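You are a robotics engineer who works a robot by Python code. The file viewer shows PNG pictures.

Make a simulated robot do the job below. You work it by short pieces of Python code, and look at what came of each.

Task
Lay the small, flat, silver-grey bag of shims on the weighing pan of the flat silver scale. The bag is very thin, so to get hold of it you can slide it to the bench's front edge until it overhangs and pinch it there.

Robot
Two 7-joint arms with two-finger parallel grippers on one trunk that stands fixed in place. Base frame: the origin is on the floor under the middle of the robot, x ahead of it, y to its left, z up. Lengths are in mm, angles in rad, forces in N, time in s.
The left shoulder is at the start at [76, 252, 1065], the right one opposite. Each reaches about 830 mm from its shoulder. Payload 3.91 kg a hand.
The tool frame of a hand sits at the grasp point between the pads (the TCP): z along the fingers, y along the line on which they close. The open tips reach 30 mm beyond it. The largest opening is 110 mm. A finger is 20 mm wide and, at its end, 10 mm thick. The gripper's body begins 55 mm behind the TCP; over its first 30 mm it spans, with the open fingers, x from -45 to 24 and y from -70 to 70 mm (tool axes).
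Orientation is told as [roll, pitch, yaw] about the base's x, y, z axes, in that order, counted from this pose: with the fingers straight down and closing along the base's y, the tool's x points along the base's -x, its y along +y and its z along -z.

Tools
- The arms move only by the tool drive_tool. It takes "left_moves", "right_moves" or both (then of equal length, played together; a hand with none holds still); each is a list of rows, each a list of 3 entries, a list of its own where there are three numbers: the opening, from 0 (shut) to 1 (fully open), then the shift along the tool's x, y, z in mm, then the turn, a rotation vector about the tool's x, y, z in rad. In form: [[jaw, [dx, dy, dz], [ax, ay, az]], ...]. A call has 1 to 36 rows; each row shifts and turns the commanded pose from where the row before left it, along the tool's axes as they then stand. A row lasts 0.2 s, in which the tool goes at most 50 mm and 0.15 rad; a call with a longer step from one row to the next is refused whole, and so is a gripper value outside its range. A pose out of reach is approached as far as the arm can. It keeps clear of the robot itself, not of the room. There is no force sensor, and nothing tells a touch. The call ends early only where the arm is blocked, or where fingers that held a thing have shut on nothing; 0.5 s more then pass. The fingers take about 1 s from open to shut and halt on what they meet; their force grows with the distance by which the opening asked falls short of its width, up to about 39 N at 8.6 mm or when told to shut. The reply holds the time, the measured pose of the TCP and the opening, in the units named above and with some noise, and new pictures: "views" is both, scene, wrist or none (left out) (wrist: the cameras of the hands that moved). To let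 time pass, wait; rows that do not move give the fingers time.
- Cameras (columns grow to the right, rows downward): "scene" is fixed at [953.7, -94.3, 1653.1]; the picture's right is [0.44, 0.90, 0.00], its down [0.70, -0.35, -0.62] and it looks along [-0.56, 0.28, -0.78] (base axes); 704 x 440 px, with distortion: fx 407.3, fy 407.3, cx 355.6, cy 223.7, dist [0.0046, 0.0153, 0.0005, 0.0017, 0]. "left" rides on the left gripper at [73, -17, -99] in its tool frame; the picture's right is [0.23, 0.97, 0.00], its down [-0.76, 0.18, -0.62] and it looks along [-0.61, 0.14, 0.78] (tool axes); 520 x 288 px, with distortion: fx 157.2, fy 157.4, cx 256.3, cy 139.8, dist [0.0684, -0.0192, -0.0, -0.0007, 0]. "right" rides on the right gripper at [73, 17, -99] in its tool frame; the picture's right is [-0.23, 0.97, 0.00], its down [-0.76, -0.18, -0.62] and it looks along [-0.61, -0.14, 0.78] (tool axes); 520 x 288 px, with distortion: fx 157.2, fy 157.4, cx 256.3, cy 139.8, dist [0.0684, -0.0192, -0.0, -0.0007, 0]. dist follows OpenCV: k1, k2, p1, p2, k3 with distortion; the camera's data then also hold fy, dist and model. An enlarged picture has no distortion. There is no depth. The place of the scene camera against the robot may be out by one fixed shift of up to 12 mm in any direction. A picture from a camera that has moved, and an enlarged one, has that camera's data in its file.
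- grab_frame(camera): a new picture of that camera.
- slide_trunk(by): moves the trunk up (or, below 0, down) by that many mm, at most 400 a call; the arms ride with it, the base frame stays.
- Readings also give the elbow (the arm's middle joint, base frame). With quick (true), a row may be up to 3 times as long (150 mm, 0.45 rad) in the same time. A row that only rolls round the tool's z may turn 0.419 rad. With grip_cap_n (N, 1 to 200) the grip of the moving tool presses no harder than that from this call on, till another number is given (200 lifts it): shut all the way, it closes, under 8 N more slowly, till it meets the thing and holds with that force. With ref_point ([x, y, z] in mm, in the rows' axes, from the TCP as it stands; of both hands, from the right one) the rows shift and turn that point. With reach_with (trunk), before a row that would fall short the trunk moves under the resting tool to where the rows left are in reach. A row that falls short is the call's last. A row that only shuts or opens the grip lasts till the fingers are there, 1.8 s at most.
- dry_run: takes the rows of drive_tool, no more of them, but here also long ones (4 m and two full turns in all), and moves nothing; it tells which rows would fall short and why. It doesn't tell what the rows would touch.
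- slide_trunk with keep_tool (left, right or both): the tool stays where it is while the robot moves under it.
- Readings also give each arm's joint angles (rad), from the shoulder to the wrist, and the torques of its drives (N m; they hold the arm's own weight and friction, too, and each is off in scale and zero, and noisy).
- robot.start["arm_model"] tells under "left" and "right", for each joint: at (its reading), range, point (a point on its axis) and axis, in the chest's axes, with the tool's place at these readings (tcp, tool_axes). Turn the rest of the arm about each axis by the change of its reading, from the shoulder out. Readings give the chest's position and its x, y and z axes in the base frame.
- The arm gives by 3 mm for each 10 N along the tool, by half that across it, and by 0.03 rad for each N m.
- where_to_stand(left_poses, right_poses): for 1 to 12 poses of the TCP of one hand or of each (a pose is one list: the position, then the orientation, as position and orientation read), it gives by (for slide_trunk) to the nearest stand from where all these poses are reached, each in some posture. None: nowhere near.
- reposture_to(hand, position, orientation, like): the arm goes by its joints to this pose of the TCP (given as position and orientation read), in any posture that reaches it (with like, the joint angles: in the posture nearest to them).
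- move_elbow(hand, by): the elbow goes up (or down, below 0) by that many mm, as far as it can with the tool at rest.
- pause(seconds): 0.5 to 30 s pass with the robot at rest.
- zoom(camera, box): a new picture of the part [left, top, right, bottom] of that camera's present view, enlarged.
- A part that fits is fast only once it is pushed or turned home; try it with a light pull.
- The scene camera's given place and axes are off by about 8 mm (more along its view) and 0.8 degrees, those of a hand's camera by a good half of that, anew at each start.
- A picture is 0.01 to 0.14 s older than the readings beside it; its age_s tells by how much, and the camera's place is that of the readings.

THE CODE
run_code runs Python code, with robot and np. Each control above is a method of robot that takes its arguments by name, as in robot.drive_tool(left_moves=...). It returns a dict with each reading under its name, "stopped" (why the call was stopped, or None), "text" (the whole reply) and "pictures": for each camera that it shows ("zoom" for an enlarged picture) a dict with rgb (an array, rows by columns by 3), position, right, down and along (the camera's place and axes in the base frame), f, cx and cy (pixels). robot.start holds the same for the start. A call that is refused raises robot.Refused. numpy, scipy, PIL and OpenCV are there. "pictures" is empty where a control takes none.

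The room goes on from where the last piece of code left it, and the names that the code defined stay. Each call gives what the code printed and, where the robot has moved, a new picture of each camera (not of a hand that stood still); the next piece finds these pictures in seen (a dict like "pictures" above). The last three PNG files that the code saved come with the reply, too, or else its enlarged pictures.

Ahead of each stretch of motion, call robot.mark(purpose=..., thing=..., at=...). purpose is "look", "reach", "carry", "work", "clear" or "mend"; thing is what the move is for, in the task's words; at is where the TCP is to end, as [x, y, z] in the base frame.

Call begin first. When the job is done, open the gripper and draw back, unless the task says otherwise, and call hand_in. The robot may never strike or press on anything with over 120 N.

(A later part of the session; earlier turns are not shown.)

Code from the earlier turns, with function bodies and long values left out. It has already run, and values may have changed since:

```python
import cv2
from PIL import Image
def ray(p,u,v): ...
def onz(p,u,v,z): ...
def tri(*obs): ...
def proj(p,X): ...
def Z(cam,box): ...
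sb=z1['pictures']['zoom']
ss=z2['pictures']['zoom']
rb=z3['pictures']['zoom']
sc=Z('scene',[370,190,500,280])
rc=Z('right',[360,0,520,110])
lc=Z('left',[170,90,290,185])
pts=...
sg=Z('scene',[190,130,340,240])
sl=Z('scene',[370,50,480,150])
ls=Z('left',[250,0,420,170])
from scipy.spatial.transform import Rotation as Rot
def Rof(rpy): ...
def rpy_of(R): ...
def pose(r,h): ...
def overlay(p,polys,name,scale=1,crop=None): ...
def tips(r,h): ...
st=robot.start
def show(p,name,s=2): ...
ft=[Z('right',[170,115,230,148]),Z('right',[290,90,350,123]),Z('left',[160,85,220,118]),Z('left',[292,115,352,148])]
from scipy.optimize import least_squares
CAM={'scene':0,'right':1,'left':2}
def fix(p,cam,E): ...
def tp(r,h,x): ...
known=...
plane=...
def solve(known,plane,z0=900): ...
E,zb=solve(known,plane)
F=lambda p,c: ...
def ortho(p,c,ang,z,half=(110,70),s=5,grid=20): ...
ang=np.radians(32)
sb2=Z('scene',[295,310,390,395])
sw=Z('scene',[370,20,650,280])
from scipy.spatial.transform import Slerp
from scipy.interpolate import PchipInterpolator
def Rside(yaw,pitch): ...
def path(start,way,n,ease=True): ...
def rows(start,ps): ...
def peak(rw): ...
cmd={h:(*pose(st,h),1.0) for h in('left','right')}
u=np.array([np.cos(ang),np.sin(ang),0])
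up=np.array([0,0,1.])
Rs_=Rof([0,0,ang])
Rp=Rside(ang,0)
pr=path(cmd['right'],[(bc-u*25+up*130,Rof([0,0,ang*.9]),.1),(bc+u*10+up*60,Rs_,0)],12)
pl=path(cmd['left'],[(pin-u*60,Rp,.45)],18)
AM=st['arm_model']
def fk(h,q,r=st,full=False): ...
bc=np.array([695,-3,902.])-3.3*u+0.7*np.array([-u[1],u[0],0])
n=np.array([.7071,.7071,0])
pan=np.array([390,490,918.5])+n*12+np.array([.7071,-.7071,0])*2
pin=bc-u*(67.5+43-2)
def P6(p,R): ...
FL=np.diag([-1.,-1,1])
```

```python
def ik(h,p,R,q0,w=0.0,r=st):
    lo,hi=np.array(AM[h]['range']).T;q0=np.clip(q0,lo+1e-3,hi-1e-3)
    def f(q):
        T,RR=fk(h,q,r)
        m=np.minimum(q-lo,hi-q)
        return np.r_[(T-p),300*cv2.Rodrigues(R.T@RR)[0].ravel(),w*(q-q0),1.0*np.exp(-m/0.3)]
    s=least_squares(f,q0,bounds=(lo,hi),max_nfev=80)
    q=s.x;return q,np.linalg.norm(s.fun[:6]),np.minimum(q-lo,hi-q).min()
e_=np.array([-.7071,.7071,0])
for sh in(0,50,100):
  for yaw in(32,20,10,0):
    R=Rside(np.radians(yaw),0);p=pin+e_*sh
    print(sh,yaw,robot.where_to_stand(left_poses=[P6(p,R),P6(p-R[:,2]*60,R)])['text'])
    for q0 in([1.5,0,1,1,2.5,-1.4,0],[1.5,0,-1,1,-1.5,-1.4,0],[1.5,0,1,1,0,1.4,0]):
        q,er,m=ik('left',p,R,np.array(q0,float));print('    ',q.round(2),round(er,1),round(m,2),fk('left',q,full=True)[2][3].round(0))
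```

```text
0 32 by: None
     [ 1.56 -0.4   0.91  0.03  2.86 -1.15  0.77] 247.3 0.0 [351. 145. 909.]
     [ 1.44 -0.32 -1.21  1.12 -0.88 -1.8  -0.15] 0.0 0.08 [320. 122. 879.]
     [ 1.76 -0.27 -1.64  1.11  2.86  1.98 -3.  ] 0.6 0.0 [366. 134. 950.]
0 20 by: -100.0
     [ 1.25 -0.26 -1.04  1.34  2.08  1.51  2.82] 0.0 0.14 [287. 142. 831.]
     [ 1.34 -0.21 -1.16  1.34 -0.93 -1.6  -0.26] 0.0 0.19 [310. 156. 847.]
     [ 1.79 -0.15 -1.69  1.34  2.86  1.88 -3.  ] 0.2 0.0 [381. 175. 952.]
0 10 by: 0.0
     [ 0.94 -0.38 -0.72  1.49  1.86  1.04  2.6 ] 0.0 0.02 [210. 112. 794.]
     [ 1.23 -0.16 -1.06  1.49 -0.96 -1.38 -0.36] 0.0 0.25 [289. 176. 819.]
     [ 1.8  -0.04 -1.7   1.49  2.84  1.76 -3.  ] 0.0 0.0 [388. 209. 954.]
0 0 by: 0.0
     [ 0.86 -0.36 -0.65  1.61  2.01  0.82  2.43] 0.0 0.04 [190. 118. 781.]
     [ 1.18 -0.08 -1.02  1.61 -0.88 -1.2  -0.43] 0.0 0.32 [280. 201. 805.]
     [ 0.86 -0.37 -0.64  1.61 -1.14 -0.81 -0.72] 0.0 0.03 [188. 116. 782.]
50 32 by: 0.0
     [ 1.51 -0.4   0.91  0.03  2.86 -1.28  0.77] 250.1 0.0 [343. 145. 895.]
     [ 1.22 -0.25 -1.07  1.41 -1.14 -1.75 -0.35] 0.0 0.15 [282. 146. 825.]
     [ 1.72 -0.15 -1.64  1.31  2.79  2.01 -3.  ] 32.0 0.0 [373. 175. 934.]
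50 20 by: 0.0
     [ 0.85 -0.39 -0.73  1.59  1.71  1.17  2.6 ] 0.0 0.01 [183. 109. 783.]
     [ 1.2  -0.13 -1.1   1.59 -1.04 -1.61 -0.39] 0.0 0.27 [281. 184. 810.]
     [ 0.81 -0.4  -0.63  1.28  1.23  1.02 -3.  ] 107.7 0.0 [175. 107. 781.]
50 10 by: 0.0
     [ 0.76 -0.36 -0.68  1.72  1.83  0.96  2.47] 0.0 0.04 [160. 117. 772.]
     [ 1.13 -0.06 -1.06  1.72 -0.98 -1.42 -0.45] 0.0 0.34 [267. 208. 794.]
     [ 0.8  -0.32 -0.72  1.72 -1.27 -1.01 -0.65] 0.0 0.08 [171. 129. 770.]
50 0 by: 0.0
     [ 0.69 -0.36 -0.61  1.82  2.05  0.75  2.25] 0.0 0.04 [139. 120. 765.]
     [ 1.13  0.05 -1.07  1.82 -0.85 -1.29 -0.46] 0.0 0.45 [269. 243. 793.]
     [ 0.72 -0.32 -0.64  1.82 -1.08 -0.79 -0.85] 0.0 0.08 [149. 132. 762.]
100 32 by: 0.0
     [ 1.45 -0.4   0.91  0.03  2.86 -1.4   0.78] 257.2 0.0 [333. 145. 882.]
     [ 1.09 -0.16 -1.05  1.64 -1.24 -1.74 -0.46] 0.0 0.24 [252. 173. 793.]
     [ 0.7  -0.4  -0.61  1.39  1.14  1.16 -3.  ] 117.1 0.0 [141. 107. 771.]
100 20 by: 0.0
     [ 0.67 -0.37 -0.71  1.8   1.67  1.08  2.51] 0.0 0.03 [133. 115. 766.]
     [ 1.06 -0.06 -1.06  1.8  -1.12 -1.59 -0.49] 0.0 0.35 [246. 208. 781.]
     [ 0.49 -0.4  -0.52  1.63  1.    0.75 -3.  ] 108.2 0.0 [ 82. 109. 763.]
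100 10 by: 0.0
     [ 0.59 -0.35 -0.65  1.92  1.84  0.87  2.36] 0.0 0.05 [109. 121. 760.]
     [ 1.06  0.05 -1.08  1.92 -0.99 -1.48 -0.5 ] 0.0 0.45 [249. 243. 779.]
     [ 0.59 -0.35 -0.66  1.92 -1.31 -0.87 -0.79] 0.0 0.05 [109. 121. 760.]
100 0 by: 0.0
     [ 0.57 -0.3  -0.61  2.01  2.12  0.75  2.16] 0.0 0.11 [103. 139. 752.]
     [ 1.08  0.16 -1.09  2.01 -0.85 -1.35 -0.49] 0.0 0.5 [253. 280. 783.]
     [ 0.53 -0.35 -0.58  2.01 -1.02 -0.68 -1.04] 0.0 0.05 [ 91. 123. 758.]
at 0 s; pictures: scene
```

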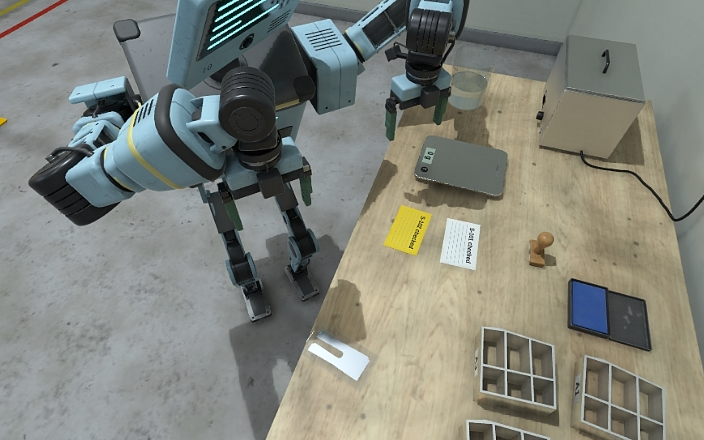

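```python
bk=Z('scene',[430,30,510,125])
print(robot.dry_run(left_moves=[[1,[0,0,1],[0,0,0]]]).keys())
def bench_d(X):
    a=421-X@n;b=X[2]-901
    return np.hypot(max(a,0),max(b,0))
def clear(P): return min(bench_d(a+(b-a)*t) for a,b in((P[1],P[3]),(P[3],P[5])) for t in np.linspace(0,1,12))
def ikq1(h,p,R,q0,q1,r):
    def f(x):
        T,RR=fk(h,np.r_[q1,x],r);return np.r_[(T-p),300*cv2.Rodrigues(R.T@RR)[0].ravel()]
    s=least_squares(f,q0[1:]);return np.r_[q1,s.x],np.linalg.norm(s.fun)
for by,dx in((100,-30),(150,-45)):
  r2={'chest axes':st['chest axes'],'chest position':np.array(st['chest position'])+[dx,0,by]}
  for sh,yaw in((0,10),(0,20),(60,20),(60,32),(110,32)):
    print(by,sh,yaw)
    for q1 in(1.4,1.6,1.8,2.0):
        q,er=ikq1('left',pin+e_*sh,Rside(np.radians(yaw),0),np.array([1.7,-.1,-1.6,1.3,0,-1.7,0.3]),q1,r2)
        P=fk('left',q,r2,True)[2];print('    ',q.round(2),round(er,1),P[3].round(0),round(clear(P)))
```

```text
dict_keys(['stopped', 'text', 'every row is in reach', 'pictures'])
100 0 10
     [ 1.4  -0.11 -1.41  1.15 -0.77 -1.41  0.09] 0.0 [293. 186. 950.] 96
     [ 1.6  -0.11 -1.71  1.15 -0.47 -1.54  0.27] 0.0 [326. 186. 996.] 111
     [ 1.8  -0.17 -2.02  1.15 -0.14 -1.61  0.48] 0.0 [ 348.  169. 1048.] 142
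     [ 2.   -0.31 -2.37  1.15  0.25 -1.59  0.74] 0.0 [ 351.  131. 1104.] 171
100 0 20
     [ 1.4  -0.24 -1.36  0.96 -0.8  -1.53  0.12] 0.0 [286. 145. 959.] 130
     [ 1.6  -0.24 -1.71  0.96 -0.41 -1.65  0.29] 0.0 [ 317.  146. 1001.] 137
     [ 1.8  -0.3  -2.07  0.96  0.02 -1.69  0.51] 0.0 [ 335.  129. 1051.] 166
     [ 2.   -0.46 -2.5   0.96  0.53 -1.62  0.76] 0.0 [ 330.   89. 1104.] 195
100 60 20
     [ 1.4  -0.04 -1.49  1.32 -0.72 -1.71  0.08] 0.0 [294. 209. 946.] 79
     [ 1.6  -0.05 -1.75  1.32 -0.42 -1.83  0.26] 0.0 [329. 206. 993.] 101
     [ 1.8  -0.12 -2.03  1.32 -0.08 -1.89  0.49] 0.0 [ 351.  187. 1046.] 137
     [ 2.   -0.25 -2.32  1.32  0.31 -1.86  0.76] 0.0 [ 357.  148. 1104.] 172
100 60 32
     [ 1.4  -0.18 -1.44  1.11 -0.73 -1.84  0.1 ] 0.0 [289. 165. 953.] 113
     [ 1.6  -0.18 -1.74  1.11 -0.34 -1.95  0.3 ] 0.0 [321. 164. 998.] 124
     [ 1.8  -0.25 -2.05  1.11  0.09 -1.97  0.53] 0.0 [ 340.  145. 1049.] 160
     [ 2.   -0.39 -2.4   1.11  0.58 -1.89  0.8 ] 0.0 [ 340.  106. 1104.] 195
100 110 32
     [ 1.4  -0.03 -1.53  1.38 -0.7  -1.98  0.08] 0.0 [294. 214. 945.] 76
     [ 1.6  -0.04 -1.78  1.38 -0.36 -2.09  0.29] 0.0 [328. 209. 992.] 100
     [ 1.8  -0.11 -2.04  1.38  0.04 -2.13  0.55] 0.0 [ 351.  188. 1046.] 139
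     [ 2.   -0.25 -2.31  1.38  0.48 -2.06  0.84] 0.0 [ 358.  149. 1104.] 176
150 0 10
     [ 1.4  -0.19 -1.48  0.89 -0.78 -1.33  0.28] 0.0 [ 272.  161. 1003.] 153
     [ 1.6  -0.21 -1.88  0.89 -0.38 -1.45  0.46] 0.0 [ 302.  155. 1046.] 162
     [ 1.8  -0.33 -2.33  0.89  0.09 -1.48  0.7 ] 0.0 [ 316.  125. 1096.] 179
     [ 2.   -0.69 -3.14  0.93  0.91 -1.28  1.09] 4.0 [ 281.   41. 1152.] 196
150 0 20
     [ 1.4  -0.36 -1.42  0.62 -0.79 -1.4   0.32] 0.0 [ 259.  109. 1017.] 195
     [ 1.6  -0.38 -1.98  0.62 -0.19 -1.5   0.5 ] 0.0 [ 283.  104. 1054.] 196
     [ 1.8  -0.56 -2.75  0.62  0.64 -1.44  0.77] 0.0 [ 282.   66. 1100.] 209
     [ 2.   -0.72 -3.14  0.86  1.1  -1.32  0.99] 19.5 [ 275.   33. 1153.] 211
150 60 20
     [ 1.4  -0.1  -1.57  1.1  -0.68 -1.64  0.25] 0.0 [275. 191. 996.] 132
     [ 1.6  -0.13 -1.9   1.1  -0.32 -1.74  0.44] 0.0 [ 308.  182. 1042.] 152
     [ 1.8  -0.24 -2.25  1.1   0.11 -1.77  0.69] 0.0 [ 325.  151. 1094.] 177
     [ 2.   -0.49 -2.72  1.1   0.67 -1.64  1.  ] 0.0 [ 314.   87. 1150.] 204
150 60 32
     [ 1.4  -0.26 -1.53  0.84 -0.65 -1.74  0.29] 0.0 [ 266.  140. 1006.] 170
     [ 1.6  -0.29 -1.94  0.84 -0.15 -1.82  0.49] 0.0 [ 294.  132. 1048.] 183
     [ 1.8  -0.42 -2.41  0.84  0.44 -1.78  0.74] 0.0 [ 304.  100. 1098.] 205
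     [ 2.   -0.75 -3.14  0.92  1.29 -1.49  1.01] 7.7 [ 269.   27. 1154.] 225
150 110 32
     [ 1.4  -0.08 -1.61  1.17 -0.61 -1.9   0.26] 0.0 [276. 197. 994.] 127
     [ 1.6  -0.12 -1.92  1.17 -0.21 -1.99  0.47] 0.0 [ 308.  186. 1041.] 152
     [ 1.8  -0.23 -2.25  1.17  0.25 -1.99  0.74] 0.0 [ 326.  155. 1094.] 181
     [ 2.   -0.46 -2.66  1.17  0.81 -1.82  1.03] 0.0 [ 317.   93. 1151.] 211
at 0 s; pictures: scene, 056_zoom.png
```

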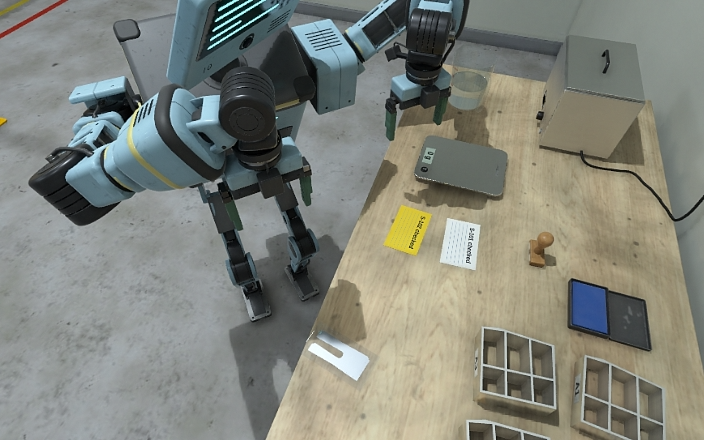

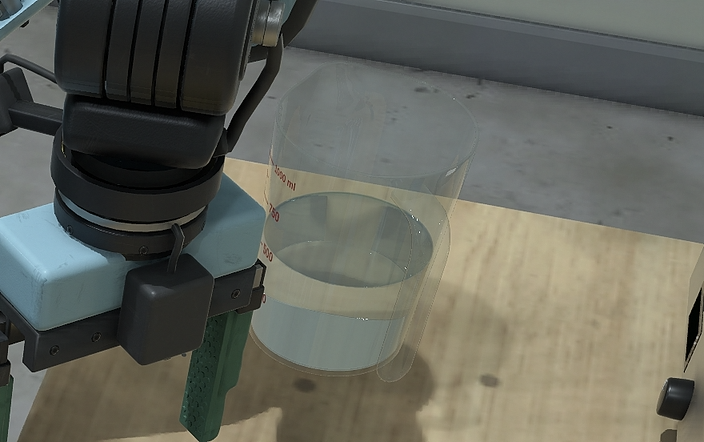

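```python
jb=onz(F(bk,'scene'),327,310,901);o,d=ray(F(bk,'scene'),376,123)
t=((jb-o)[:2]@d[:2])/(d[:2]@d[:2]);print('jug',jb.round(),(o+t*d).round())
def rep(r):
    global last
    last=r
    for k,v in r.items():
        if k not in('pictures','text'): print(k,v)
robot.mark(purpose='reach',thing='bag of shims',at=[700,2,932])
r=robot.slide_trunk(by=150,keep_tool='both');rep(r)
```

```text
jug [139. 683. 901.] [ 139.  683. 1032.]
stopped None
clock 2.9
left_position [369.7, 332.6, 1093.9]
left_orientation [0.0, -0.001, 0.001]
left_grip_width 110.0
left_joint angles [-0.185, 2.185, 0.408, 2.168, 1.974, -1.175, 0.78]
left_joint torques [8.91, 4.88, 6.14, -2.38, 0.09, -0.04, 0.09]
left_elbow [146.7, 517.0, 1392.9]
right_position [497.7, -28.5, 1138.1]
right_orientation [0.0, 0.0, -0.001]
right_grip_width 109.9
right_joint angles [2.002, 0.232, -1.475, 1.408, -1.44, 1.724, -1.948]
right_joint torques [29.31, 1.99, 6.84, 1.12, 0.04, 0.27, -0.27]
right_elbow [359.5, -300.8, 1276.9]
trunk travel left (down, up) [-478.0, 36.0]
chest position [14.1, -0.1, 1229.0]
chest axes [[0.9624, 0.0, -0.2715], [0.0, 1.0, 0.0], [0.2715, 0.0, 0.9624]]
at 3 s; pictures: scene
```

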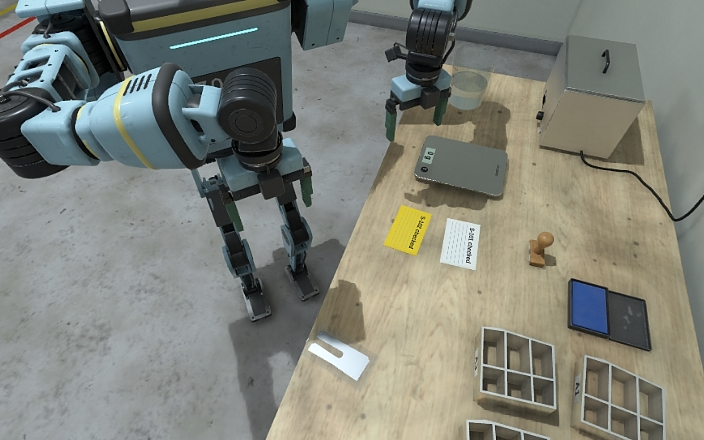

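```python
cmd={h:(*pose(last,h),1.0) for h in('left','right')}
for tilt in(30,35,40,45):
    Rs_=Rof([0,-np.radians(tilt),np.radians(20)]);tipv=Rs_@np.array([10,0,30.])
    c0=bc+u*8-tipv
    pr=path(cmd['right'],[(c0+up*30,Rs_,0)],10)+[(c0-up*3,Rs_,0),(c0+[-70,8,-3],Rs_,0)]
    q,er,m=ik('right',c0,Rs_,np.array(last['right_joint angles']),w=1,r=last)
    print(tilt,robot.dry_run(right_moves=rows(cmd['right'],pr))['text'],q.round(2),round(er,1))
for sh in(0,40,80):
  for yaw in(32,20,10):
    R=Rside(np.radians(yaw),0);p=pin+e_*sh
    q,er=ikq1('left',p,R,np.array([1.3,-.1,-1.6,1.3,0,-1.7,0.3]),1.2,last)
    print(sh,yaw,robot.where_to_stand(left_poses=[P6(p,R),P6(p-R[:,2]*60,R)])['text'],q.round(2),round(er,1))
```

```text
30 every row is in reach [ 1.68 -0.03 -1.71  0.69 -1.82  0.88 -2.65] 0.0
35 every row is in reach [ 1.68  0.04 -1.74  0.84 -1.95  0.8  -2.49] 0.0
40 every row is in reach [ 1.67  0.1  -1.76  0.96 -2.1   0.74 -2.33] 0.0
45 every row is in reach [ 1.65  0.14 -1.76  1.04 -2.28  0.7  -2.18] 0.0
0 32 by: None [ 1.2  -0.59 -1.78  0.19 -0.34 -1.44  0.48] 17.1
0 20 by: -100.0 [ 1.2  -0.37 -1.71  0.58 -0.51 -1.45  0.43] 0.0
0 10 by: -100.0 [ 1.2  -0.2  -1.69  0.87 -0.59 -1.39  0.38] 0.0
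40 32 by: -100.0 [ 1.2  -0.37 -1.74  0.61 -0.39 -1.68  0.42] 0.0
40 20 by: -100.0 [ 1.2  -0.18 -1.72  0.95 -0.51 -1.63  0.37] 0.0
40 10 by: -100.0 [ 1.2  -0.06 -1.73  1.13 -0.59 -1.52  0.35] 0.0
80 32 by: -100.0 [ 1.2  -0.19 -1.75  0.97 -0.42 -1.86  0.38] 0.0
80 20 by: -100.0 [ 1.2  -0.05 -1.76  1.2  -0.51 -1.75  0.35] 0.0
80 10 by: -100.0 [ 1.2   0.06 -1.77  1.33 -0.59 -1.62  0.33] 0.0
at 3 s; pictures: scene
```

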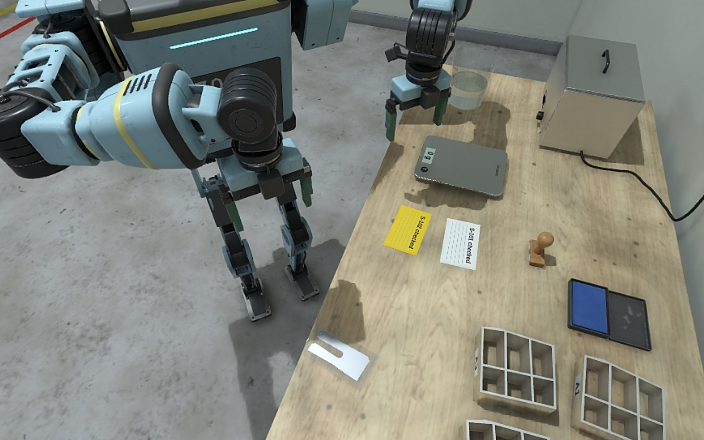

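```python
for sh in(40,80,140):
  for yaw in(20,10,0):
    R=Rside(np.radians(yaw),0);p=pin+e_*sh
    print(sh,yaw,[robot.where_to_stand(left_poses=[P6(p+dd,R)])['by'] for dd in(0*up,-R[:,2]*60,up*40,up*100)],robot.dry_run(left_moves=rows(cmd['left'],[(p,R,1)]))['text'][:260])
```

```text
40 20 [-100.0, -100.0, -100.0, -300.0] left hand would fall short: row 1 (row 1: joint 1, 2 at its end (1 is at the shoulder); short by 285.0 mm and 1.187 rad; another posture of the arm reaches the last pose; with reach_with the robot looks for a place from which the rows are in reach)
40 10 [-100.0, -100.0, -100.0, 0.0] left hand would fall short: row 1 (row 1: joint 1, 2 at its end (1 is at the shoulder); short by 277.0 mm and 1.187 rad; another posture of the arm reaches the last pose; with reach_with the robot looks for a place from which the rows are in reach)
40 0 [-100.0, 0.0, -100.0, 0.0] left hand would fall short: row 1 (row 1: joint 1, 2 at its end (1 is at the shoulder); short by 268.0 mm and 1.222 rad; another posture of the arm reaches the last pose; with reach_with the robot looks for a place from which the rows are in reach)
80 20 [-100.0, -100.0, -100.0, 0.0] left hand would fall short: row 1 (row 1: joint 1, 2 at its end (1 is at the shoulder); short by 255.0 mm and 1.134 rad; another posture of the arm reaches the last pose; with reach_with the robot looks for a place from which the rows are in reach)
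80 10 [-100.0, 0.0, 0.0, 0.0] left hand would fall short: row 1 (row 1: joint 1, 2 at its end (1 is at the shoulder); short by 247.0 mm and 1.152 rad; another posture of the arm reaches the last pose; with reach_with the robot looks for a place from which the rows are in reach)
80 0 [-100.0, 0.0, 0.0, 0.0] left hand would fall short: row 1 (row 1: joint 1, 2 at its end (1 is at the shoulder); short by 237.0 mm and 1.169 rad; another posture of the arm reaches the last pose; with reach_with the robot looks for a place from which the rows are in reach)
140 20 [0.0, 0.0, 0.0, 0.0] left hand would fall short: row 1 (row 1: joint 1, 2 at its end (1 is at the shoulder); short by 212.0 mm and 1.082 rad; another posture of the arm reaches the last pose; with reach_with the robot looks for a place from which the rows are in reach)
140 10 [0.0, 0.0, 0.0, 0.0] left hand would fall short: row 1 (row 1: joint 1, 2 at its end (1 is at the shoulder); short by 204.0 mm and 1.082 rad; another posture of the arm reaches the last pose; with reach_with the robot looks for a place from which the rows are in reach)
140 0 [0.0, 0.0, 0.0, 0.0] left hand would fall short: row 1 (row 1: joint 1, 2 at its end (1 is at the shoulder); short by 195.0 mm and 1.082 rad; another posture of the arm reaches the last pose; with reach_with the robot looks for a place from which the rows are in reach)
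at 3 s; pictures: scene
```

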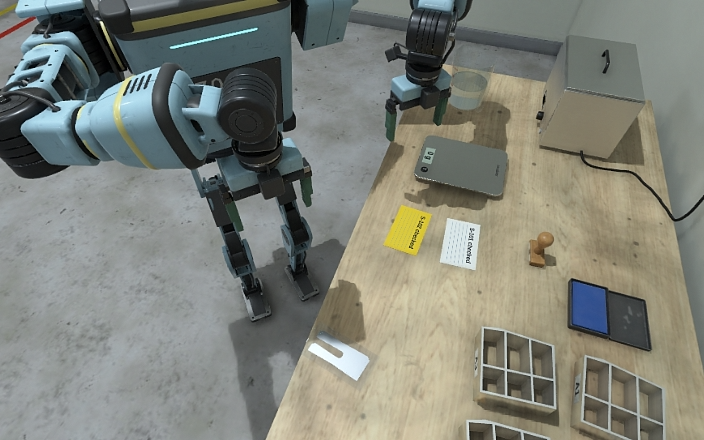

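```python
def go(views='none',cap=None,**hp):
    kw={h+'_moves':rows(cmd[h],ps) for h,ps in hp.items()}
    print({k:peak(v) for k,v in kw.items()})
    dr=robot.dry_run(**kw)
    if not dr.get('every row is in reach',False) and 'every row is in reach' not in dr['text']:
        print('NOT MOVED',dr['text']);return None
    if cap: kw['grip_cap_n']=cap
    r=robot.drive_tool(views=views,**kw)
    for h,ps in hp.items():
        cmd[h]=(np.array(ps[-1][0],float),ps[-1][1],ps[-1][2])
        t,R=pose(r,h);print(h,'err',(t-cmd[h][0]).round(1),Rot.from_matrix(R@cmd[h][1].T).as_rotvec().round(3))
    rep(r);return r
Rs_=Rof([0,-np.radians(35),np.radians(20)]);tipv=Rs_@np.array([10,0,30.])
c0=bc+u*10-tipv
robot.mark(purpose='reach',thing='bag of shims',at=c0.round().tolist())
r1=go(right=path(cmd['right'],[(c0+up*22,Rs_,0)],10))
```

```text
{'right_moves': (np.float64(32.8), np.float64(0.086))}
right err [-2.1  1.7  0.8] [0.001 0.003 0.002]
stopped None
clock 5.3
left_position [370.4, 333.3, 1094.7]
left_orientation [0.0, -0.001, 0.001]
left_grip_width 110.0
left_joint angles [-0.182, 2.185, 0.408, 2.169, 1.976, -1.175, 0.78]
left_joint torques [8.38, 4.94, 6.04, -2.27, 0.06, 0.04, 0.02]
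left_elbow [146.0, 518.7, 1390.3]
right_position [689.7, -0.2, 955.1]
right_orientation [0.002, -0.608, 0.35]
right_grip_width 0.2
right_joint angles [1.679, 0.049, -1.648, 0.862, -1.99, 0.874, -2.515]
right_joint torques [32.61, -0.58, 5.3, 1.94, -0.42, -0.47, -0.2]
right_elbow [360.2, -238.6, 1165.0]
right joints allow a turn about the tool's z of [5.934, -0.524]
trunk travel left (down, up) [-478.0, 36.0]
chest position [14.1, -0.2, 1229.0]
chest axes [[0.9625, 0.0, -0.2714], [0.0, 1.0, 0.0001], [0.2714, -0.0001, 0.9625]]
at 5 s; pictures: scene, right
```

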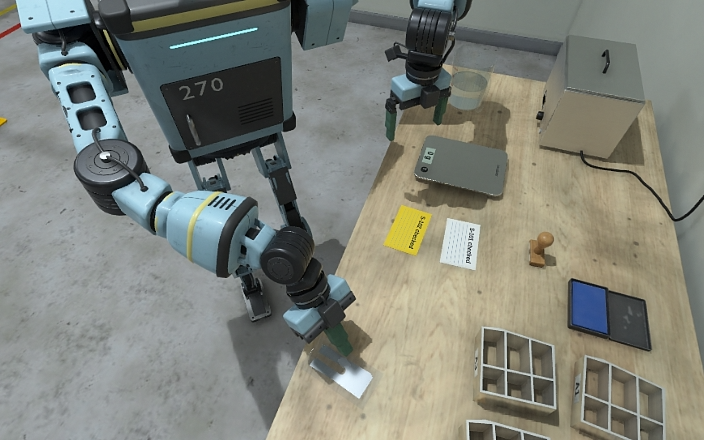

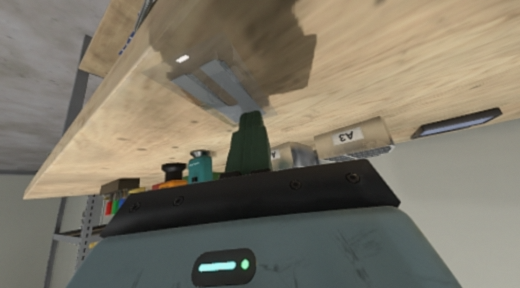

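```python
sb3=Z('scene',[290,315,400,415]);rb3=Z('right',[150,30,330,150])
show(sb3,'a.png');show(rb3,'b.png')
Image.fromarray(ortho(F(sb3,'scene'),(695,-3),ang,902,half=(110,90))).save('c.png')
```

```text
at 6 s; pictures: a.png, b.png, c.png
```

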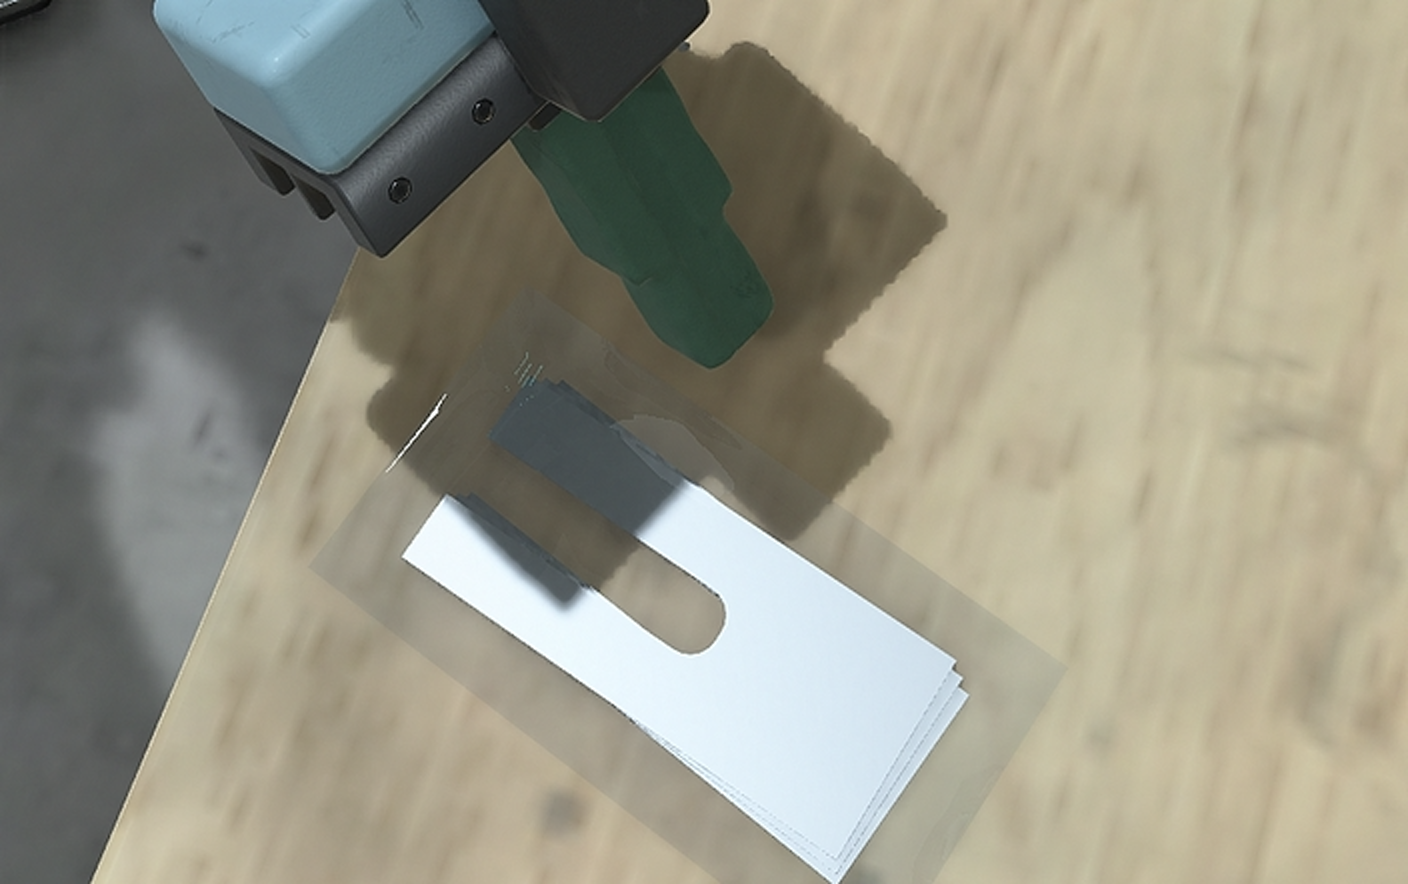

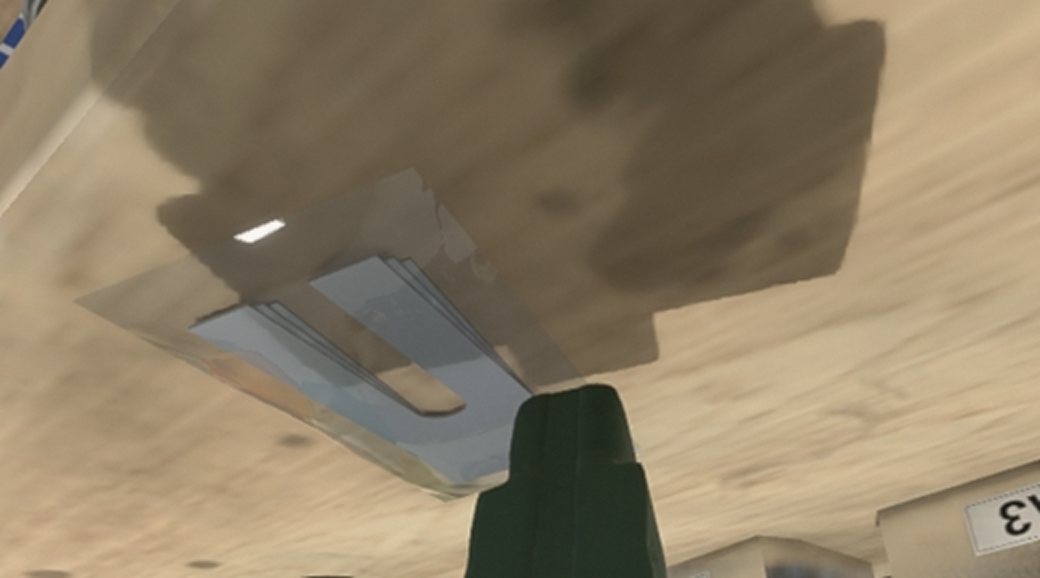

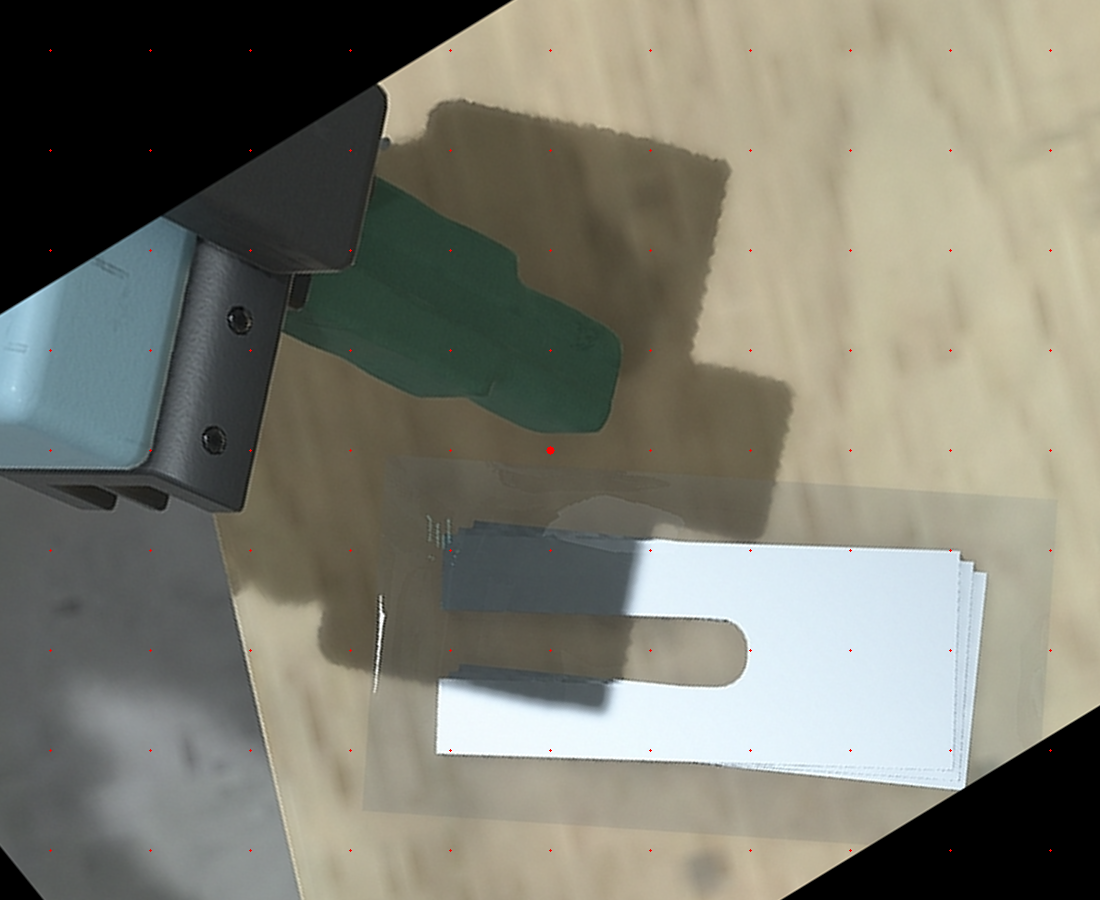

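```python
h2=lambda a:((a[0]-.5)/2,(a[1]-.5)/2)
new=[((308,567),(76,301),1),((533,289),(413,168),1),((401,556),(191,327),1),((445,495),(246,304),1),((490,436),(311,283),1),((537,378),(378,255),1),((563,810),(295,440),0)]
for a,b,dz in new: print(tri((F(sb3,'scene'),*h2(a)),(F(rb3,'right'),*h2(b))))
plane2=plane+[([('scene',sb3,h2(a)),('right',rb3,h2(b))],dz) for a,b,dz in new]+[([('scene',sb,(429,20)),('right',rb3,h2((553,202)))],0)]
E,zb=solve(known,plane2)
t,R=pose(last,'right');print(R.T@(rb3['position']-t),'tip',tp(last,'right',[10,0,30]))
sb4=Z('scene',[290,320,400,420]);sb5=Z('scene',[260,310,430,420])
overlay(F(sb5,'scene'),tips(last,'right'),'a.png',2);overlay(F(rb3,'right'),tips(last,'right'),'b.png',2)
ang=np.radians(28.4)
Image.fromarray(ortho(F(sb5,'scene'),(744,-21),ang,zb+1,half=(120,80))).save('c.png')
```

```text
(array([700.7, -84.1, 900.3]), [0.3, 0.3])
(array([668.2, -21.3, 898.9]), [1.3, 1.3])
(array([707.5, -66.8, 901.8]), [0.3, 0.3])
(array([700.3, -54.5, 901.7]), [0.7, 0.7])
(array([693.5, -41.7, 902. ]), [0.8, 0.8])
(array([686.6, -28.6, 901.3]), [1.3, 1.3])
(array([765.1, -58.1, 900. ]), [0.8, 0.8])
cost 302.17338174304103 198 z 899.9953876513167 +- 0.8912162712950465 max 68.72263062301153
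[[-13.0078   9.3621   9.5513  -0.0064   0.0106   0.0022]
 [  5.0801  -2.9726  -8.8355  -0.0005  -0.0058  -0.0074]
 [ -1.6187  -0.3603   7.7502   0.0114  -0.0035   0.0008]]
[ 73.45875049  17.44943792 -97.14169595] tip [698.06694906   2.91804719 924.76401567]
at 6 s; pictures: a.png, b.png, c.png
```

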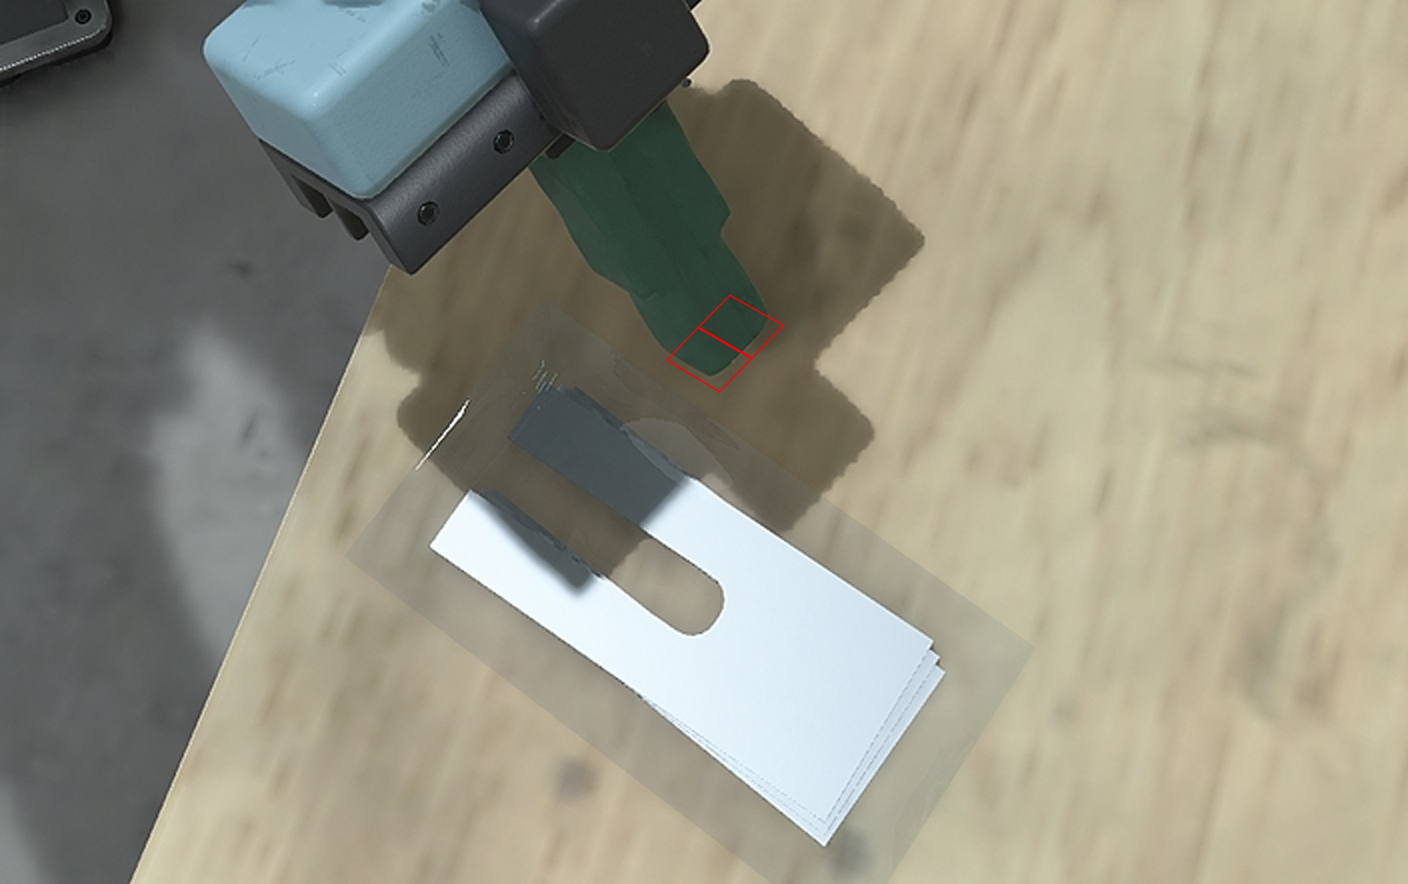

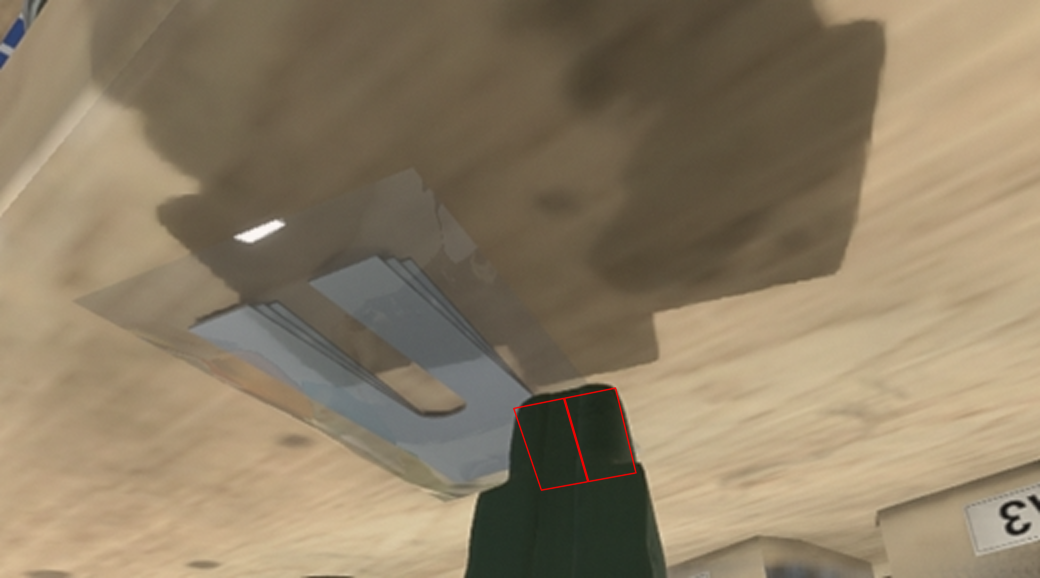

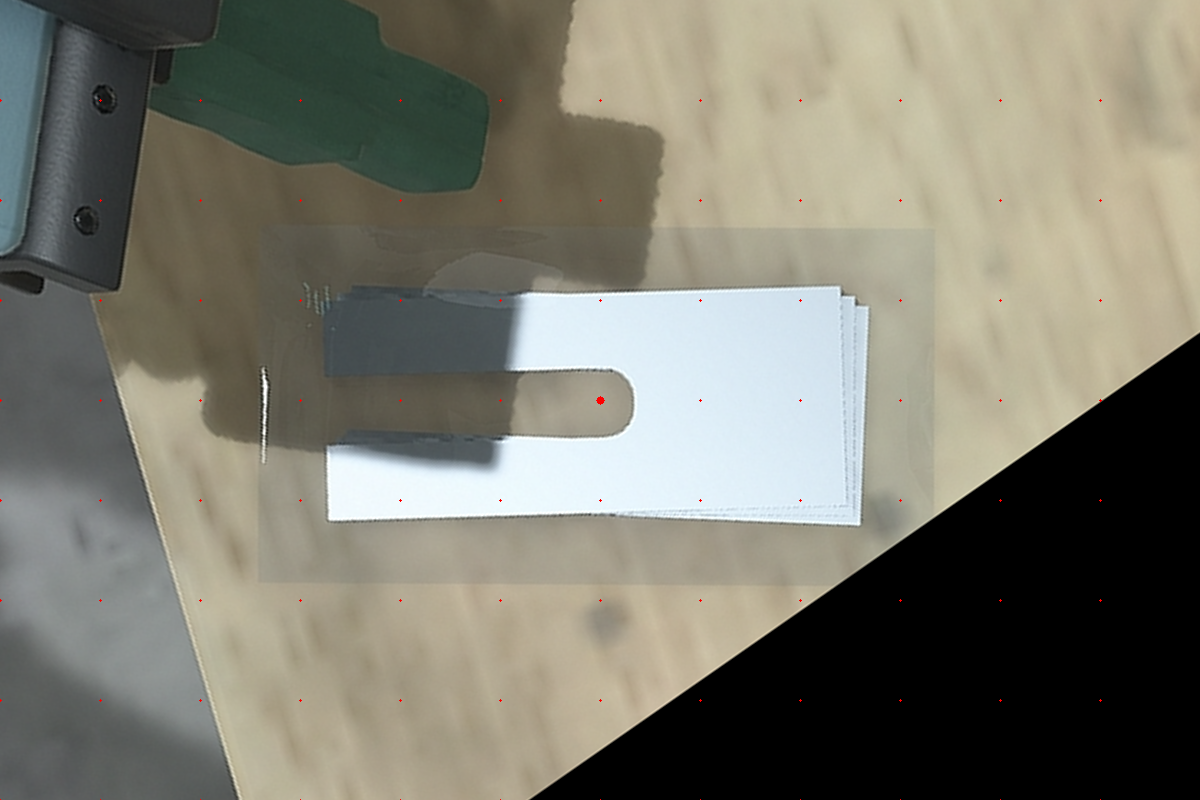

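```python
plane2=plane2[:-1];E,zb=solve(known,plane2)
u=np.array([np.cos(ang),np.sin(ang),0]);bc=np.array([744,-22,902.])
Rs_=Rof([0,-np.radians(42),np.radians(20)]);tipv=Rs_@np.array([10,0,30.])
c0=bc+u*2-tipv
print(ik('right',c0,Rs_,np.array(last['right_joint angles']),w=1,r=last))
robot.mark(purpose='reach',thing='bag of shims',at=c0.round().tolist())
ps=path(cmd['right'],[(c0+up*9,Rs_,0)],4)+[(c0+up*2,Rs_,0),(c0-up*3.5,Rs_,0)]
r2=go(right=ps)
if r2:
    a=Z('right',[170,50,330,150]);show(a,'a.png')
    b=Z('scene',[260,310,430,420]);show(b,'b.png')
```

```text
cost 34.21176869370743 192 z 899.7695463339466 +- 0.8721574597716611 max 3.1063343086493944
[[-12.328    8.5624   9.1028  -0.0074   0.01     0.0017]
 [  4.4395  -3.12    -8.0862  -0.0007  -0.0034  -0.0074]
 [ -1.7745  -0.3008   7.715    0.0119  -0.0023   0.0004]]
(array([ 1.61853803,  0.00098578, -1.66106197,  0.62206417, -1.95467501,  0.6476771 , -2.66330122]), np.float64(0.014477823969254186), np.float64(0.33866877656144334))
{'right_moves': (np.float64(17.1), np.float64(0.042))}
right err [ 0.  -0.3  7.1] [ 0.002 -0.004  0.002]
stopped None
clock 7.2
left_position [369.0, 333.7, 1095.4]
left_orientation [0.0, -0.001, 0.001]
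left_grip_width 110.0
left_joint angles [-0.185, 2.185, 0.408, 2.168, 1.974, -1.175, 0.78]
left_joint torques [8.05, 5.63, 6.06, -2.36, 0.04, 0.05, 0.0]
left_elbow [146.0, 518.7, 1390.3]
right_position [733.9, -25.7, 934.6]
right_orientation [0.001, -0.738, 0.35]
right_grip_width 0.2
right_joint angles [1.609, 0.0, -1.621, 0.613, -1.972, 0.656, -2.686]
right_joint torques [25.05, 0.35, 3.26, 1.99, 0.01, 0.64, -0.28]
right_elbow [357.1, -219.7, 1146.6]
right joints allow a turn about the tool's z of [5.934, -0.349]
trunk travel left (down, up) [-478.0, 36.0]
chest position [12.3, -0.6, 1229.2]
chest axes [[0.9629, 0.0, -0.2699], [0.0, 1.0, -0.0001], [0.2699, 0.0001, 0.9629]]
at 7 s; pictures: scene, right, a.png, b.png
```

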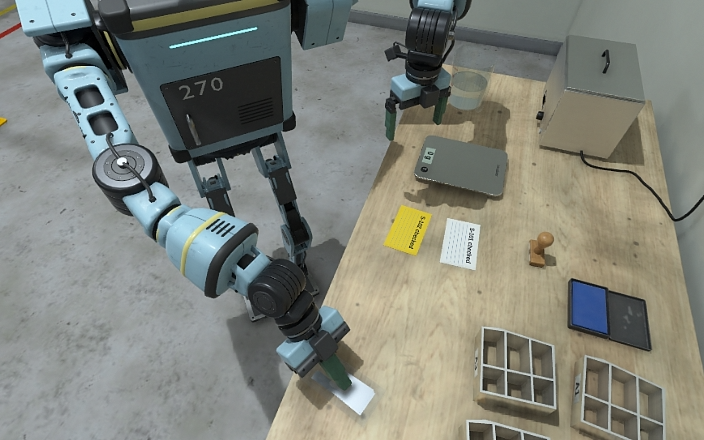

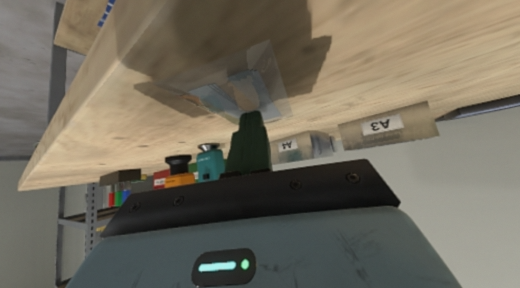

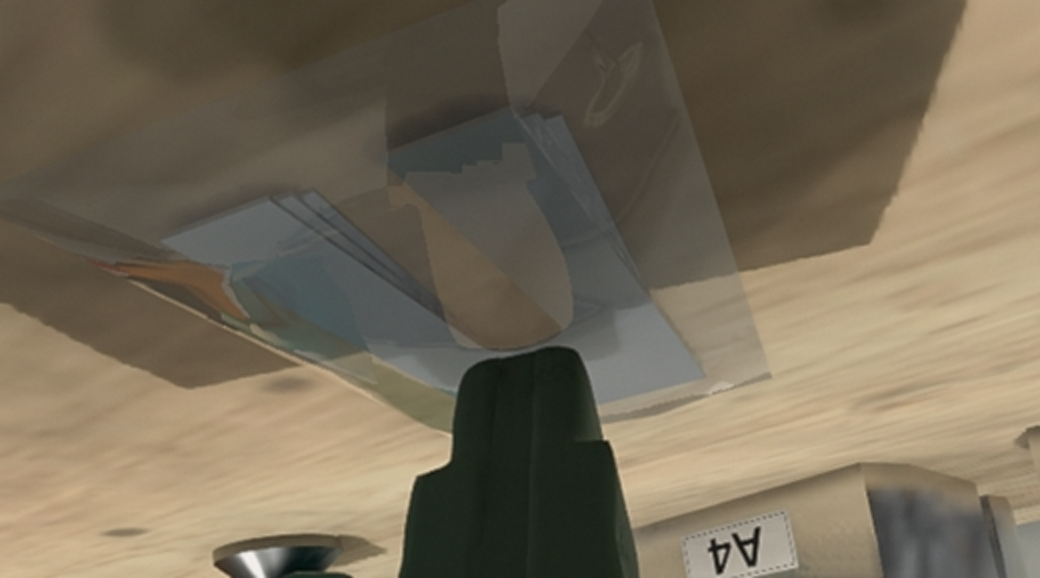

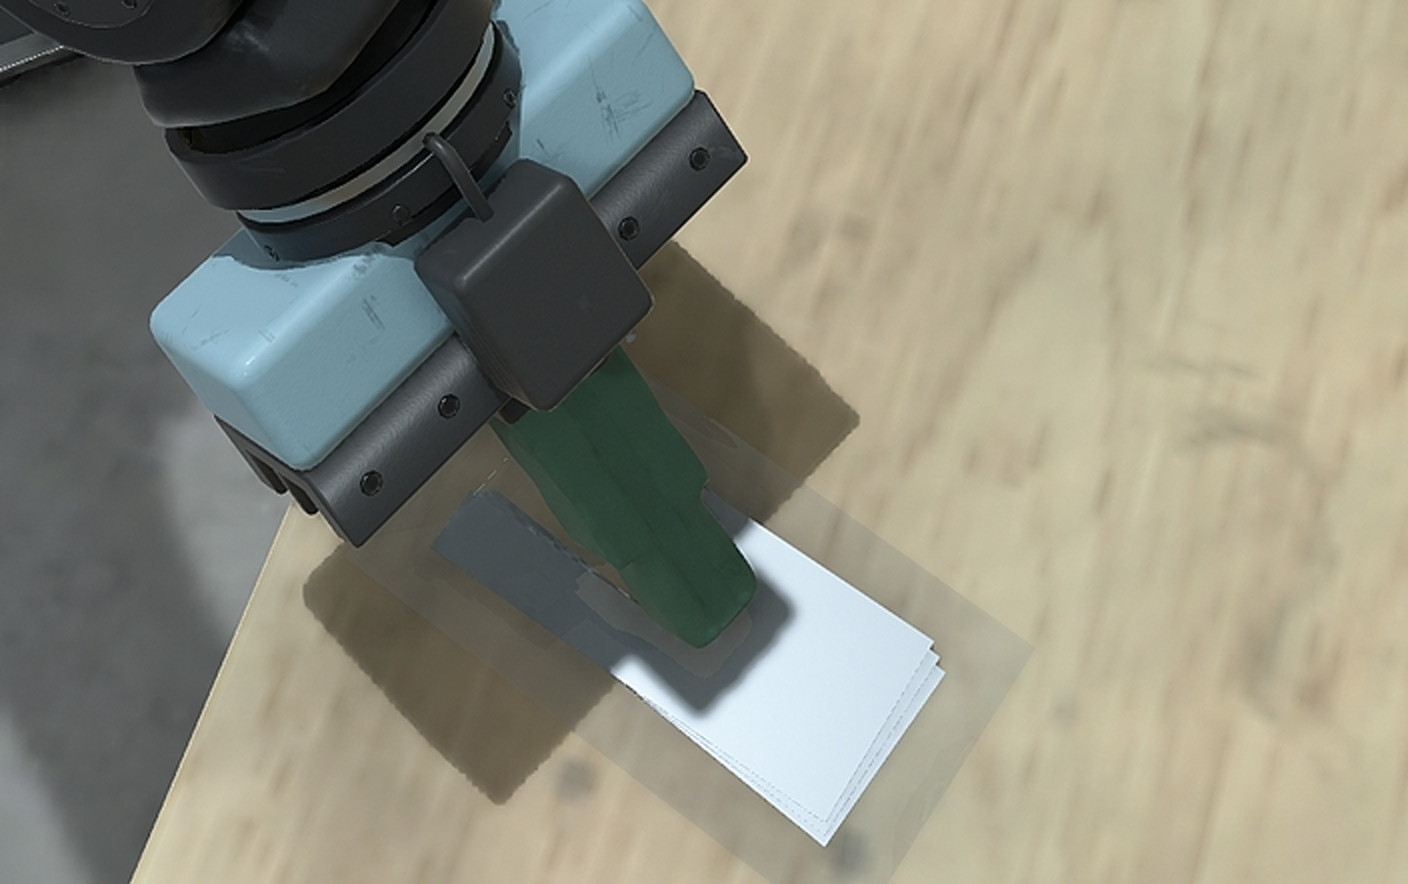

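```python
sv=np.array([-143.5,47.5,0])
Rs2=Rof([0,-np.radians(42),np.radians(15)])
c1=bc+u*2+sv-Rs2@np.array([10,0,30.])-up*1.5
robot.mark(purpose='work',thing='bag of shims',at=c1.round().tolist())
slide=path((c0-up*1.5,Rs_,0),[(c1,Rs2,0)],12)
r3=go(right=slide[:7])
if r3:
    b=Z('scene',[250,280,420,390]);show(b,'b.png')
    Image.fromarray(ortho(F(b,'scene'),(slide[6][0]+slide[6][1]@np.array([10,0,30.])-u*2),ang,902,half=(120,80))).save('c.png')
```

```text
{'right_moves': (np.float64(14.9), np.float64(0.009))}
right err [ 1.  -0.2  6.1] [-0.002 -0.01   0.005]
stopped None
clock 9.0
left_position [369.5, 333.6, 1095.6]
left_orientation [0.0, -0.001, 0.001]
left_grip_width 110.0
left_joint angles [-0.183, 2.185, 0.408, 2.168, 1.976, -1.175, 0.78]
left_joint torques [8.66, 5.17, 5.94, -2.2, 0.01, -0.01, 0.09]
left_elbow [146.0, 518.7, 1390.3]
right_position [648.9, 3.5, 935.6]
right_orientation [-0.006, -0.742, 0.306]
right_grip_width 0.2
right_joint angles [1.642, 0.176, -1.721, 1.22, -2.367, 0.869, -2.053]
right_joint torques [24.18, -1.11, 5.47, 2.41, 0.45, 0.34, -0.23]
right_elbow [355.0, -281.5, 1151.0]
right joints allow a turn about the tool's z of [5.585, -1.396]
trunk travel left (down, up) [-478.0, 36.0]
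chest position [12.8, -0.1, 1228.8]
chest axes [[0.9626, 0.0, -0.271], [0.0, 1.0, 0.0], [0.271, 0.0, 0.9626]]
at 9 s; pictures: scene, right, b.png, c.png
```

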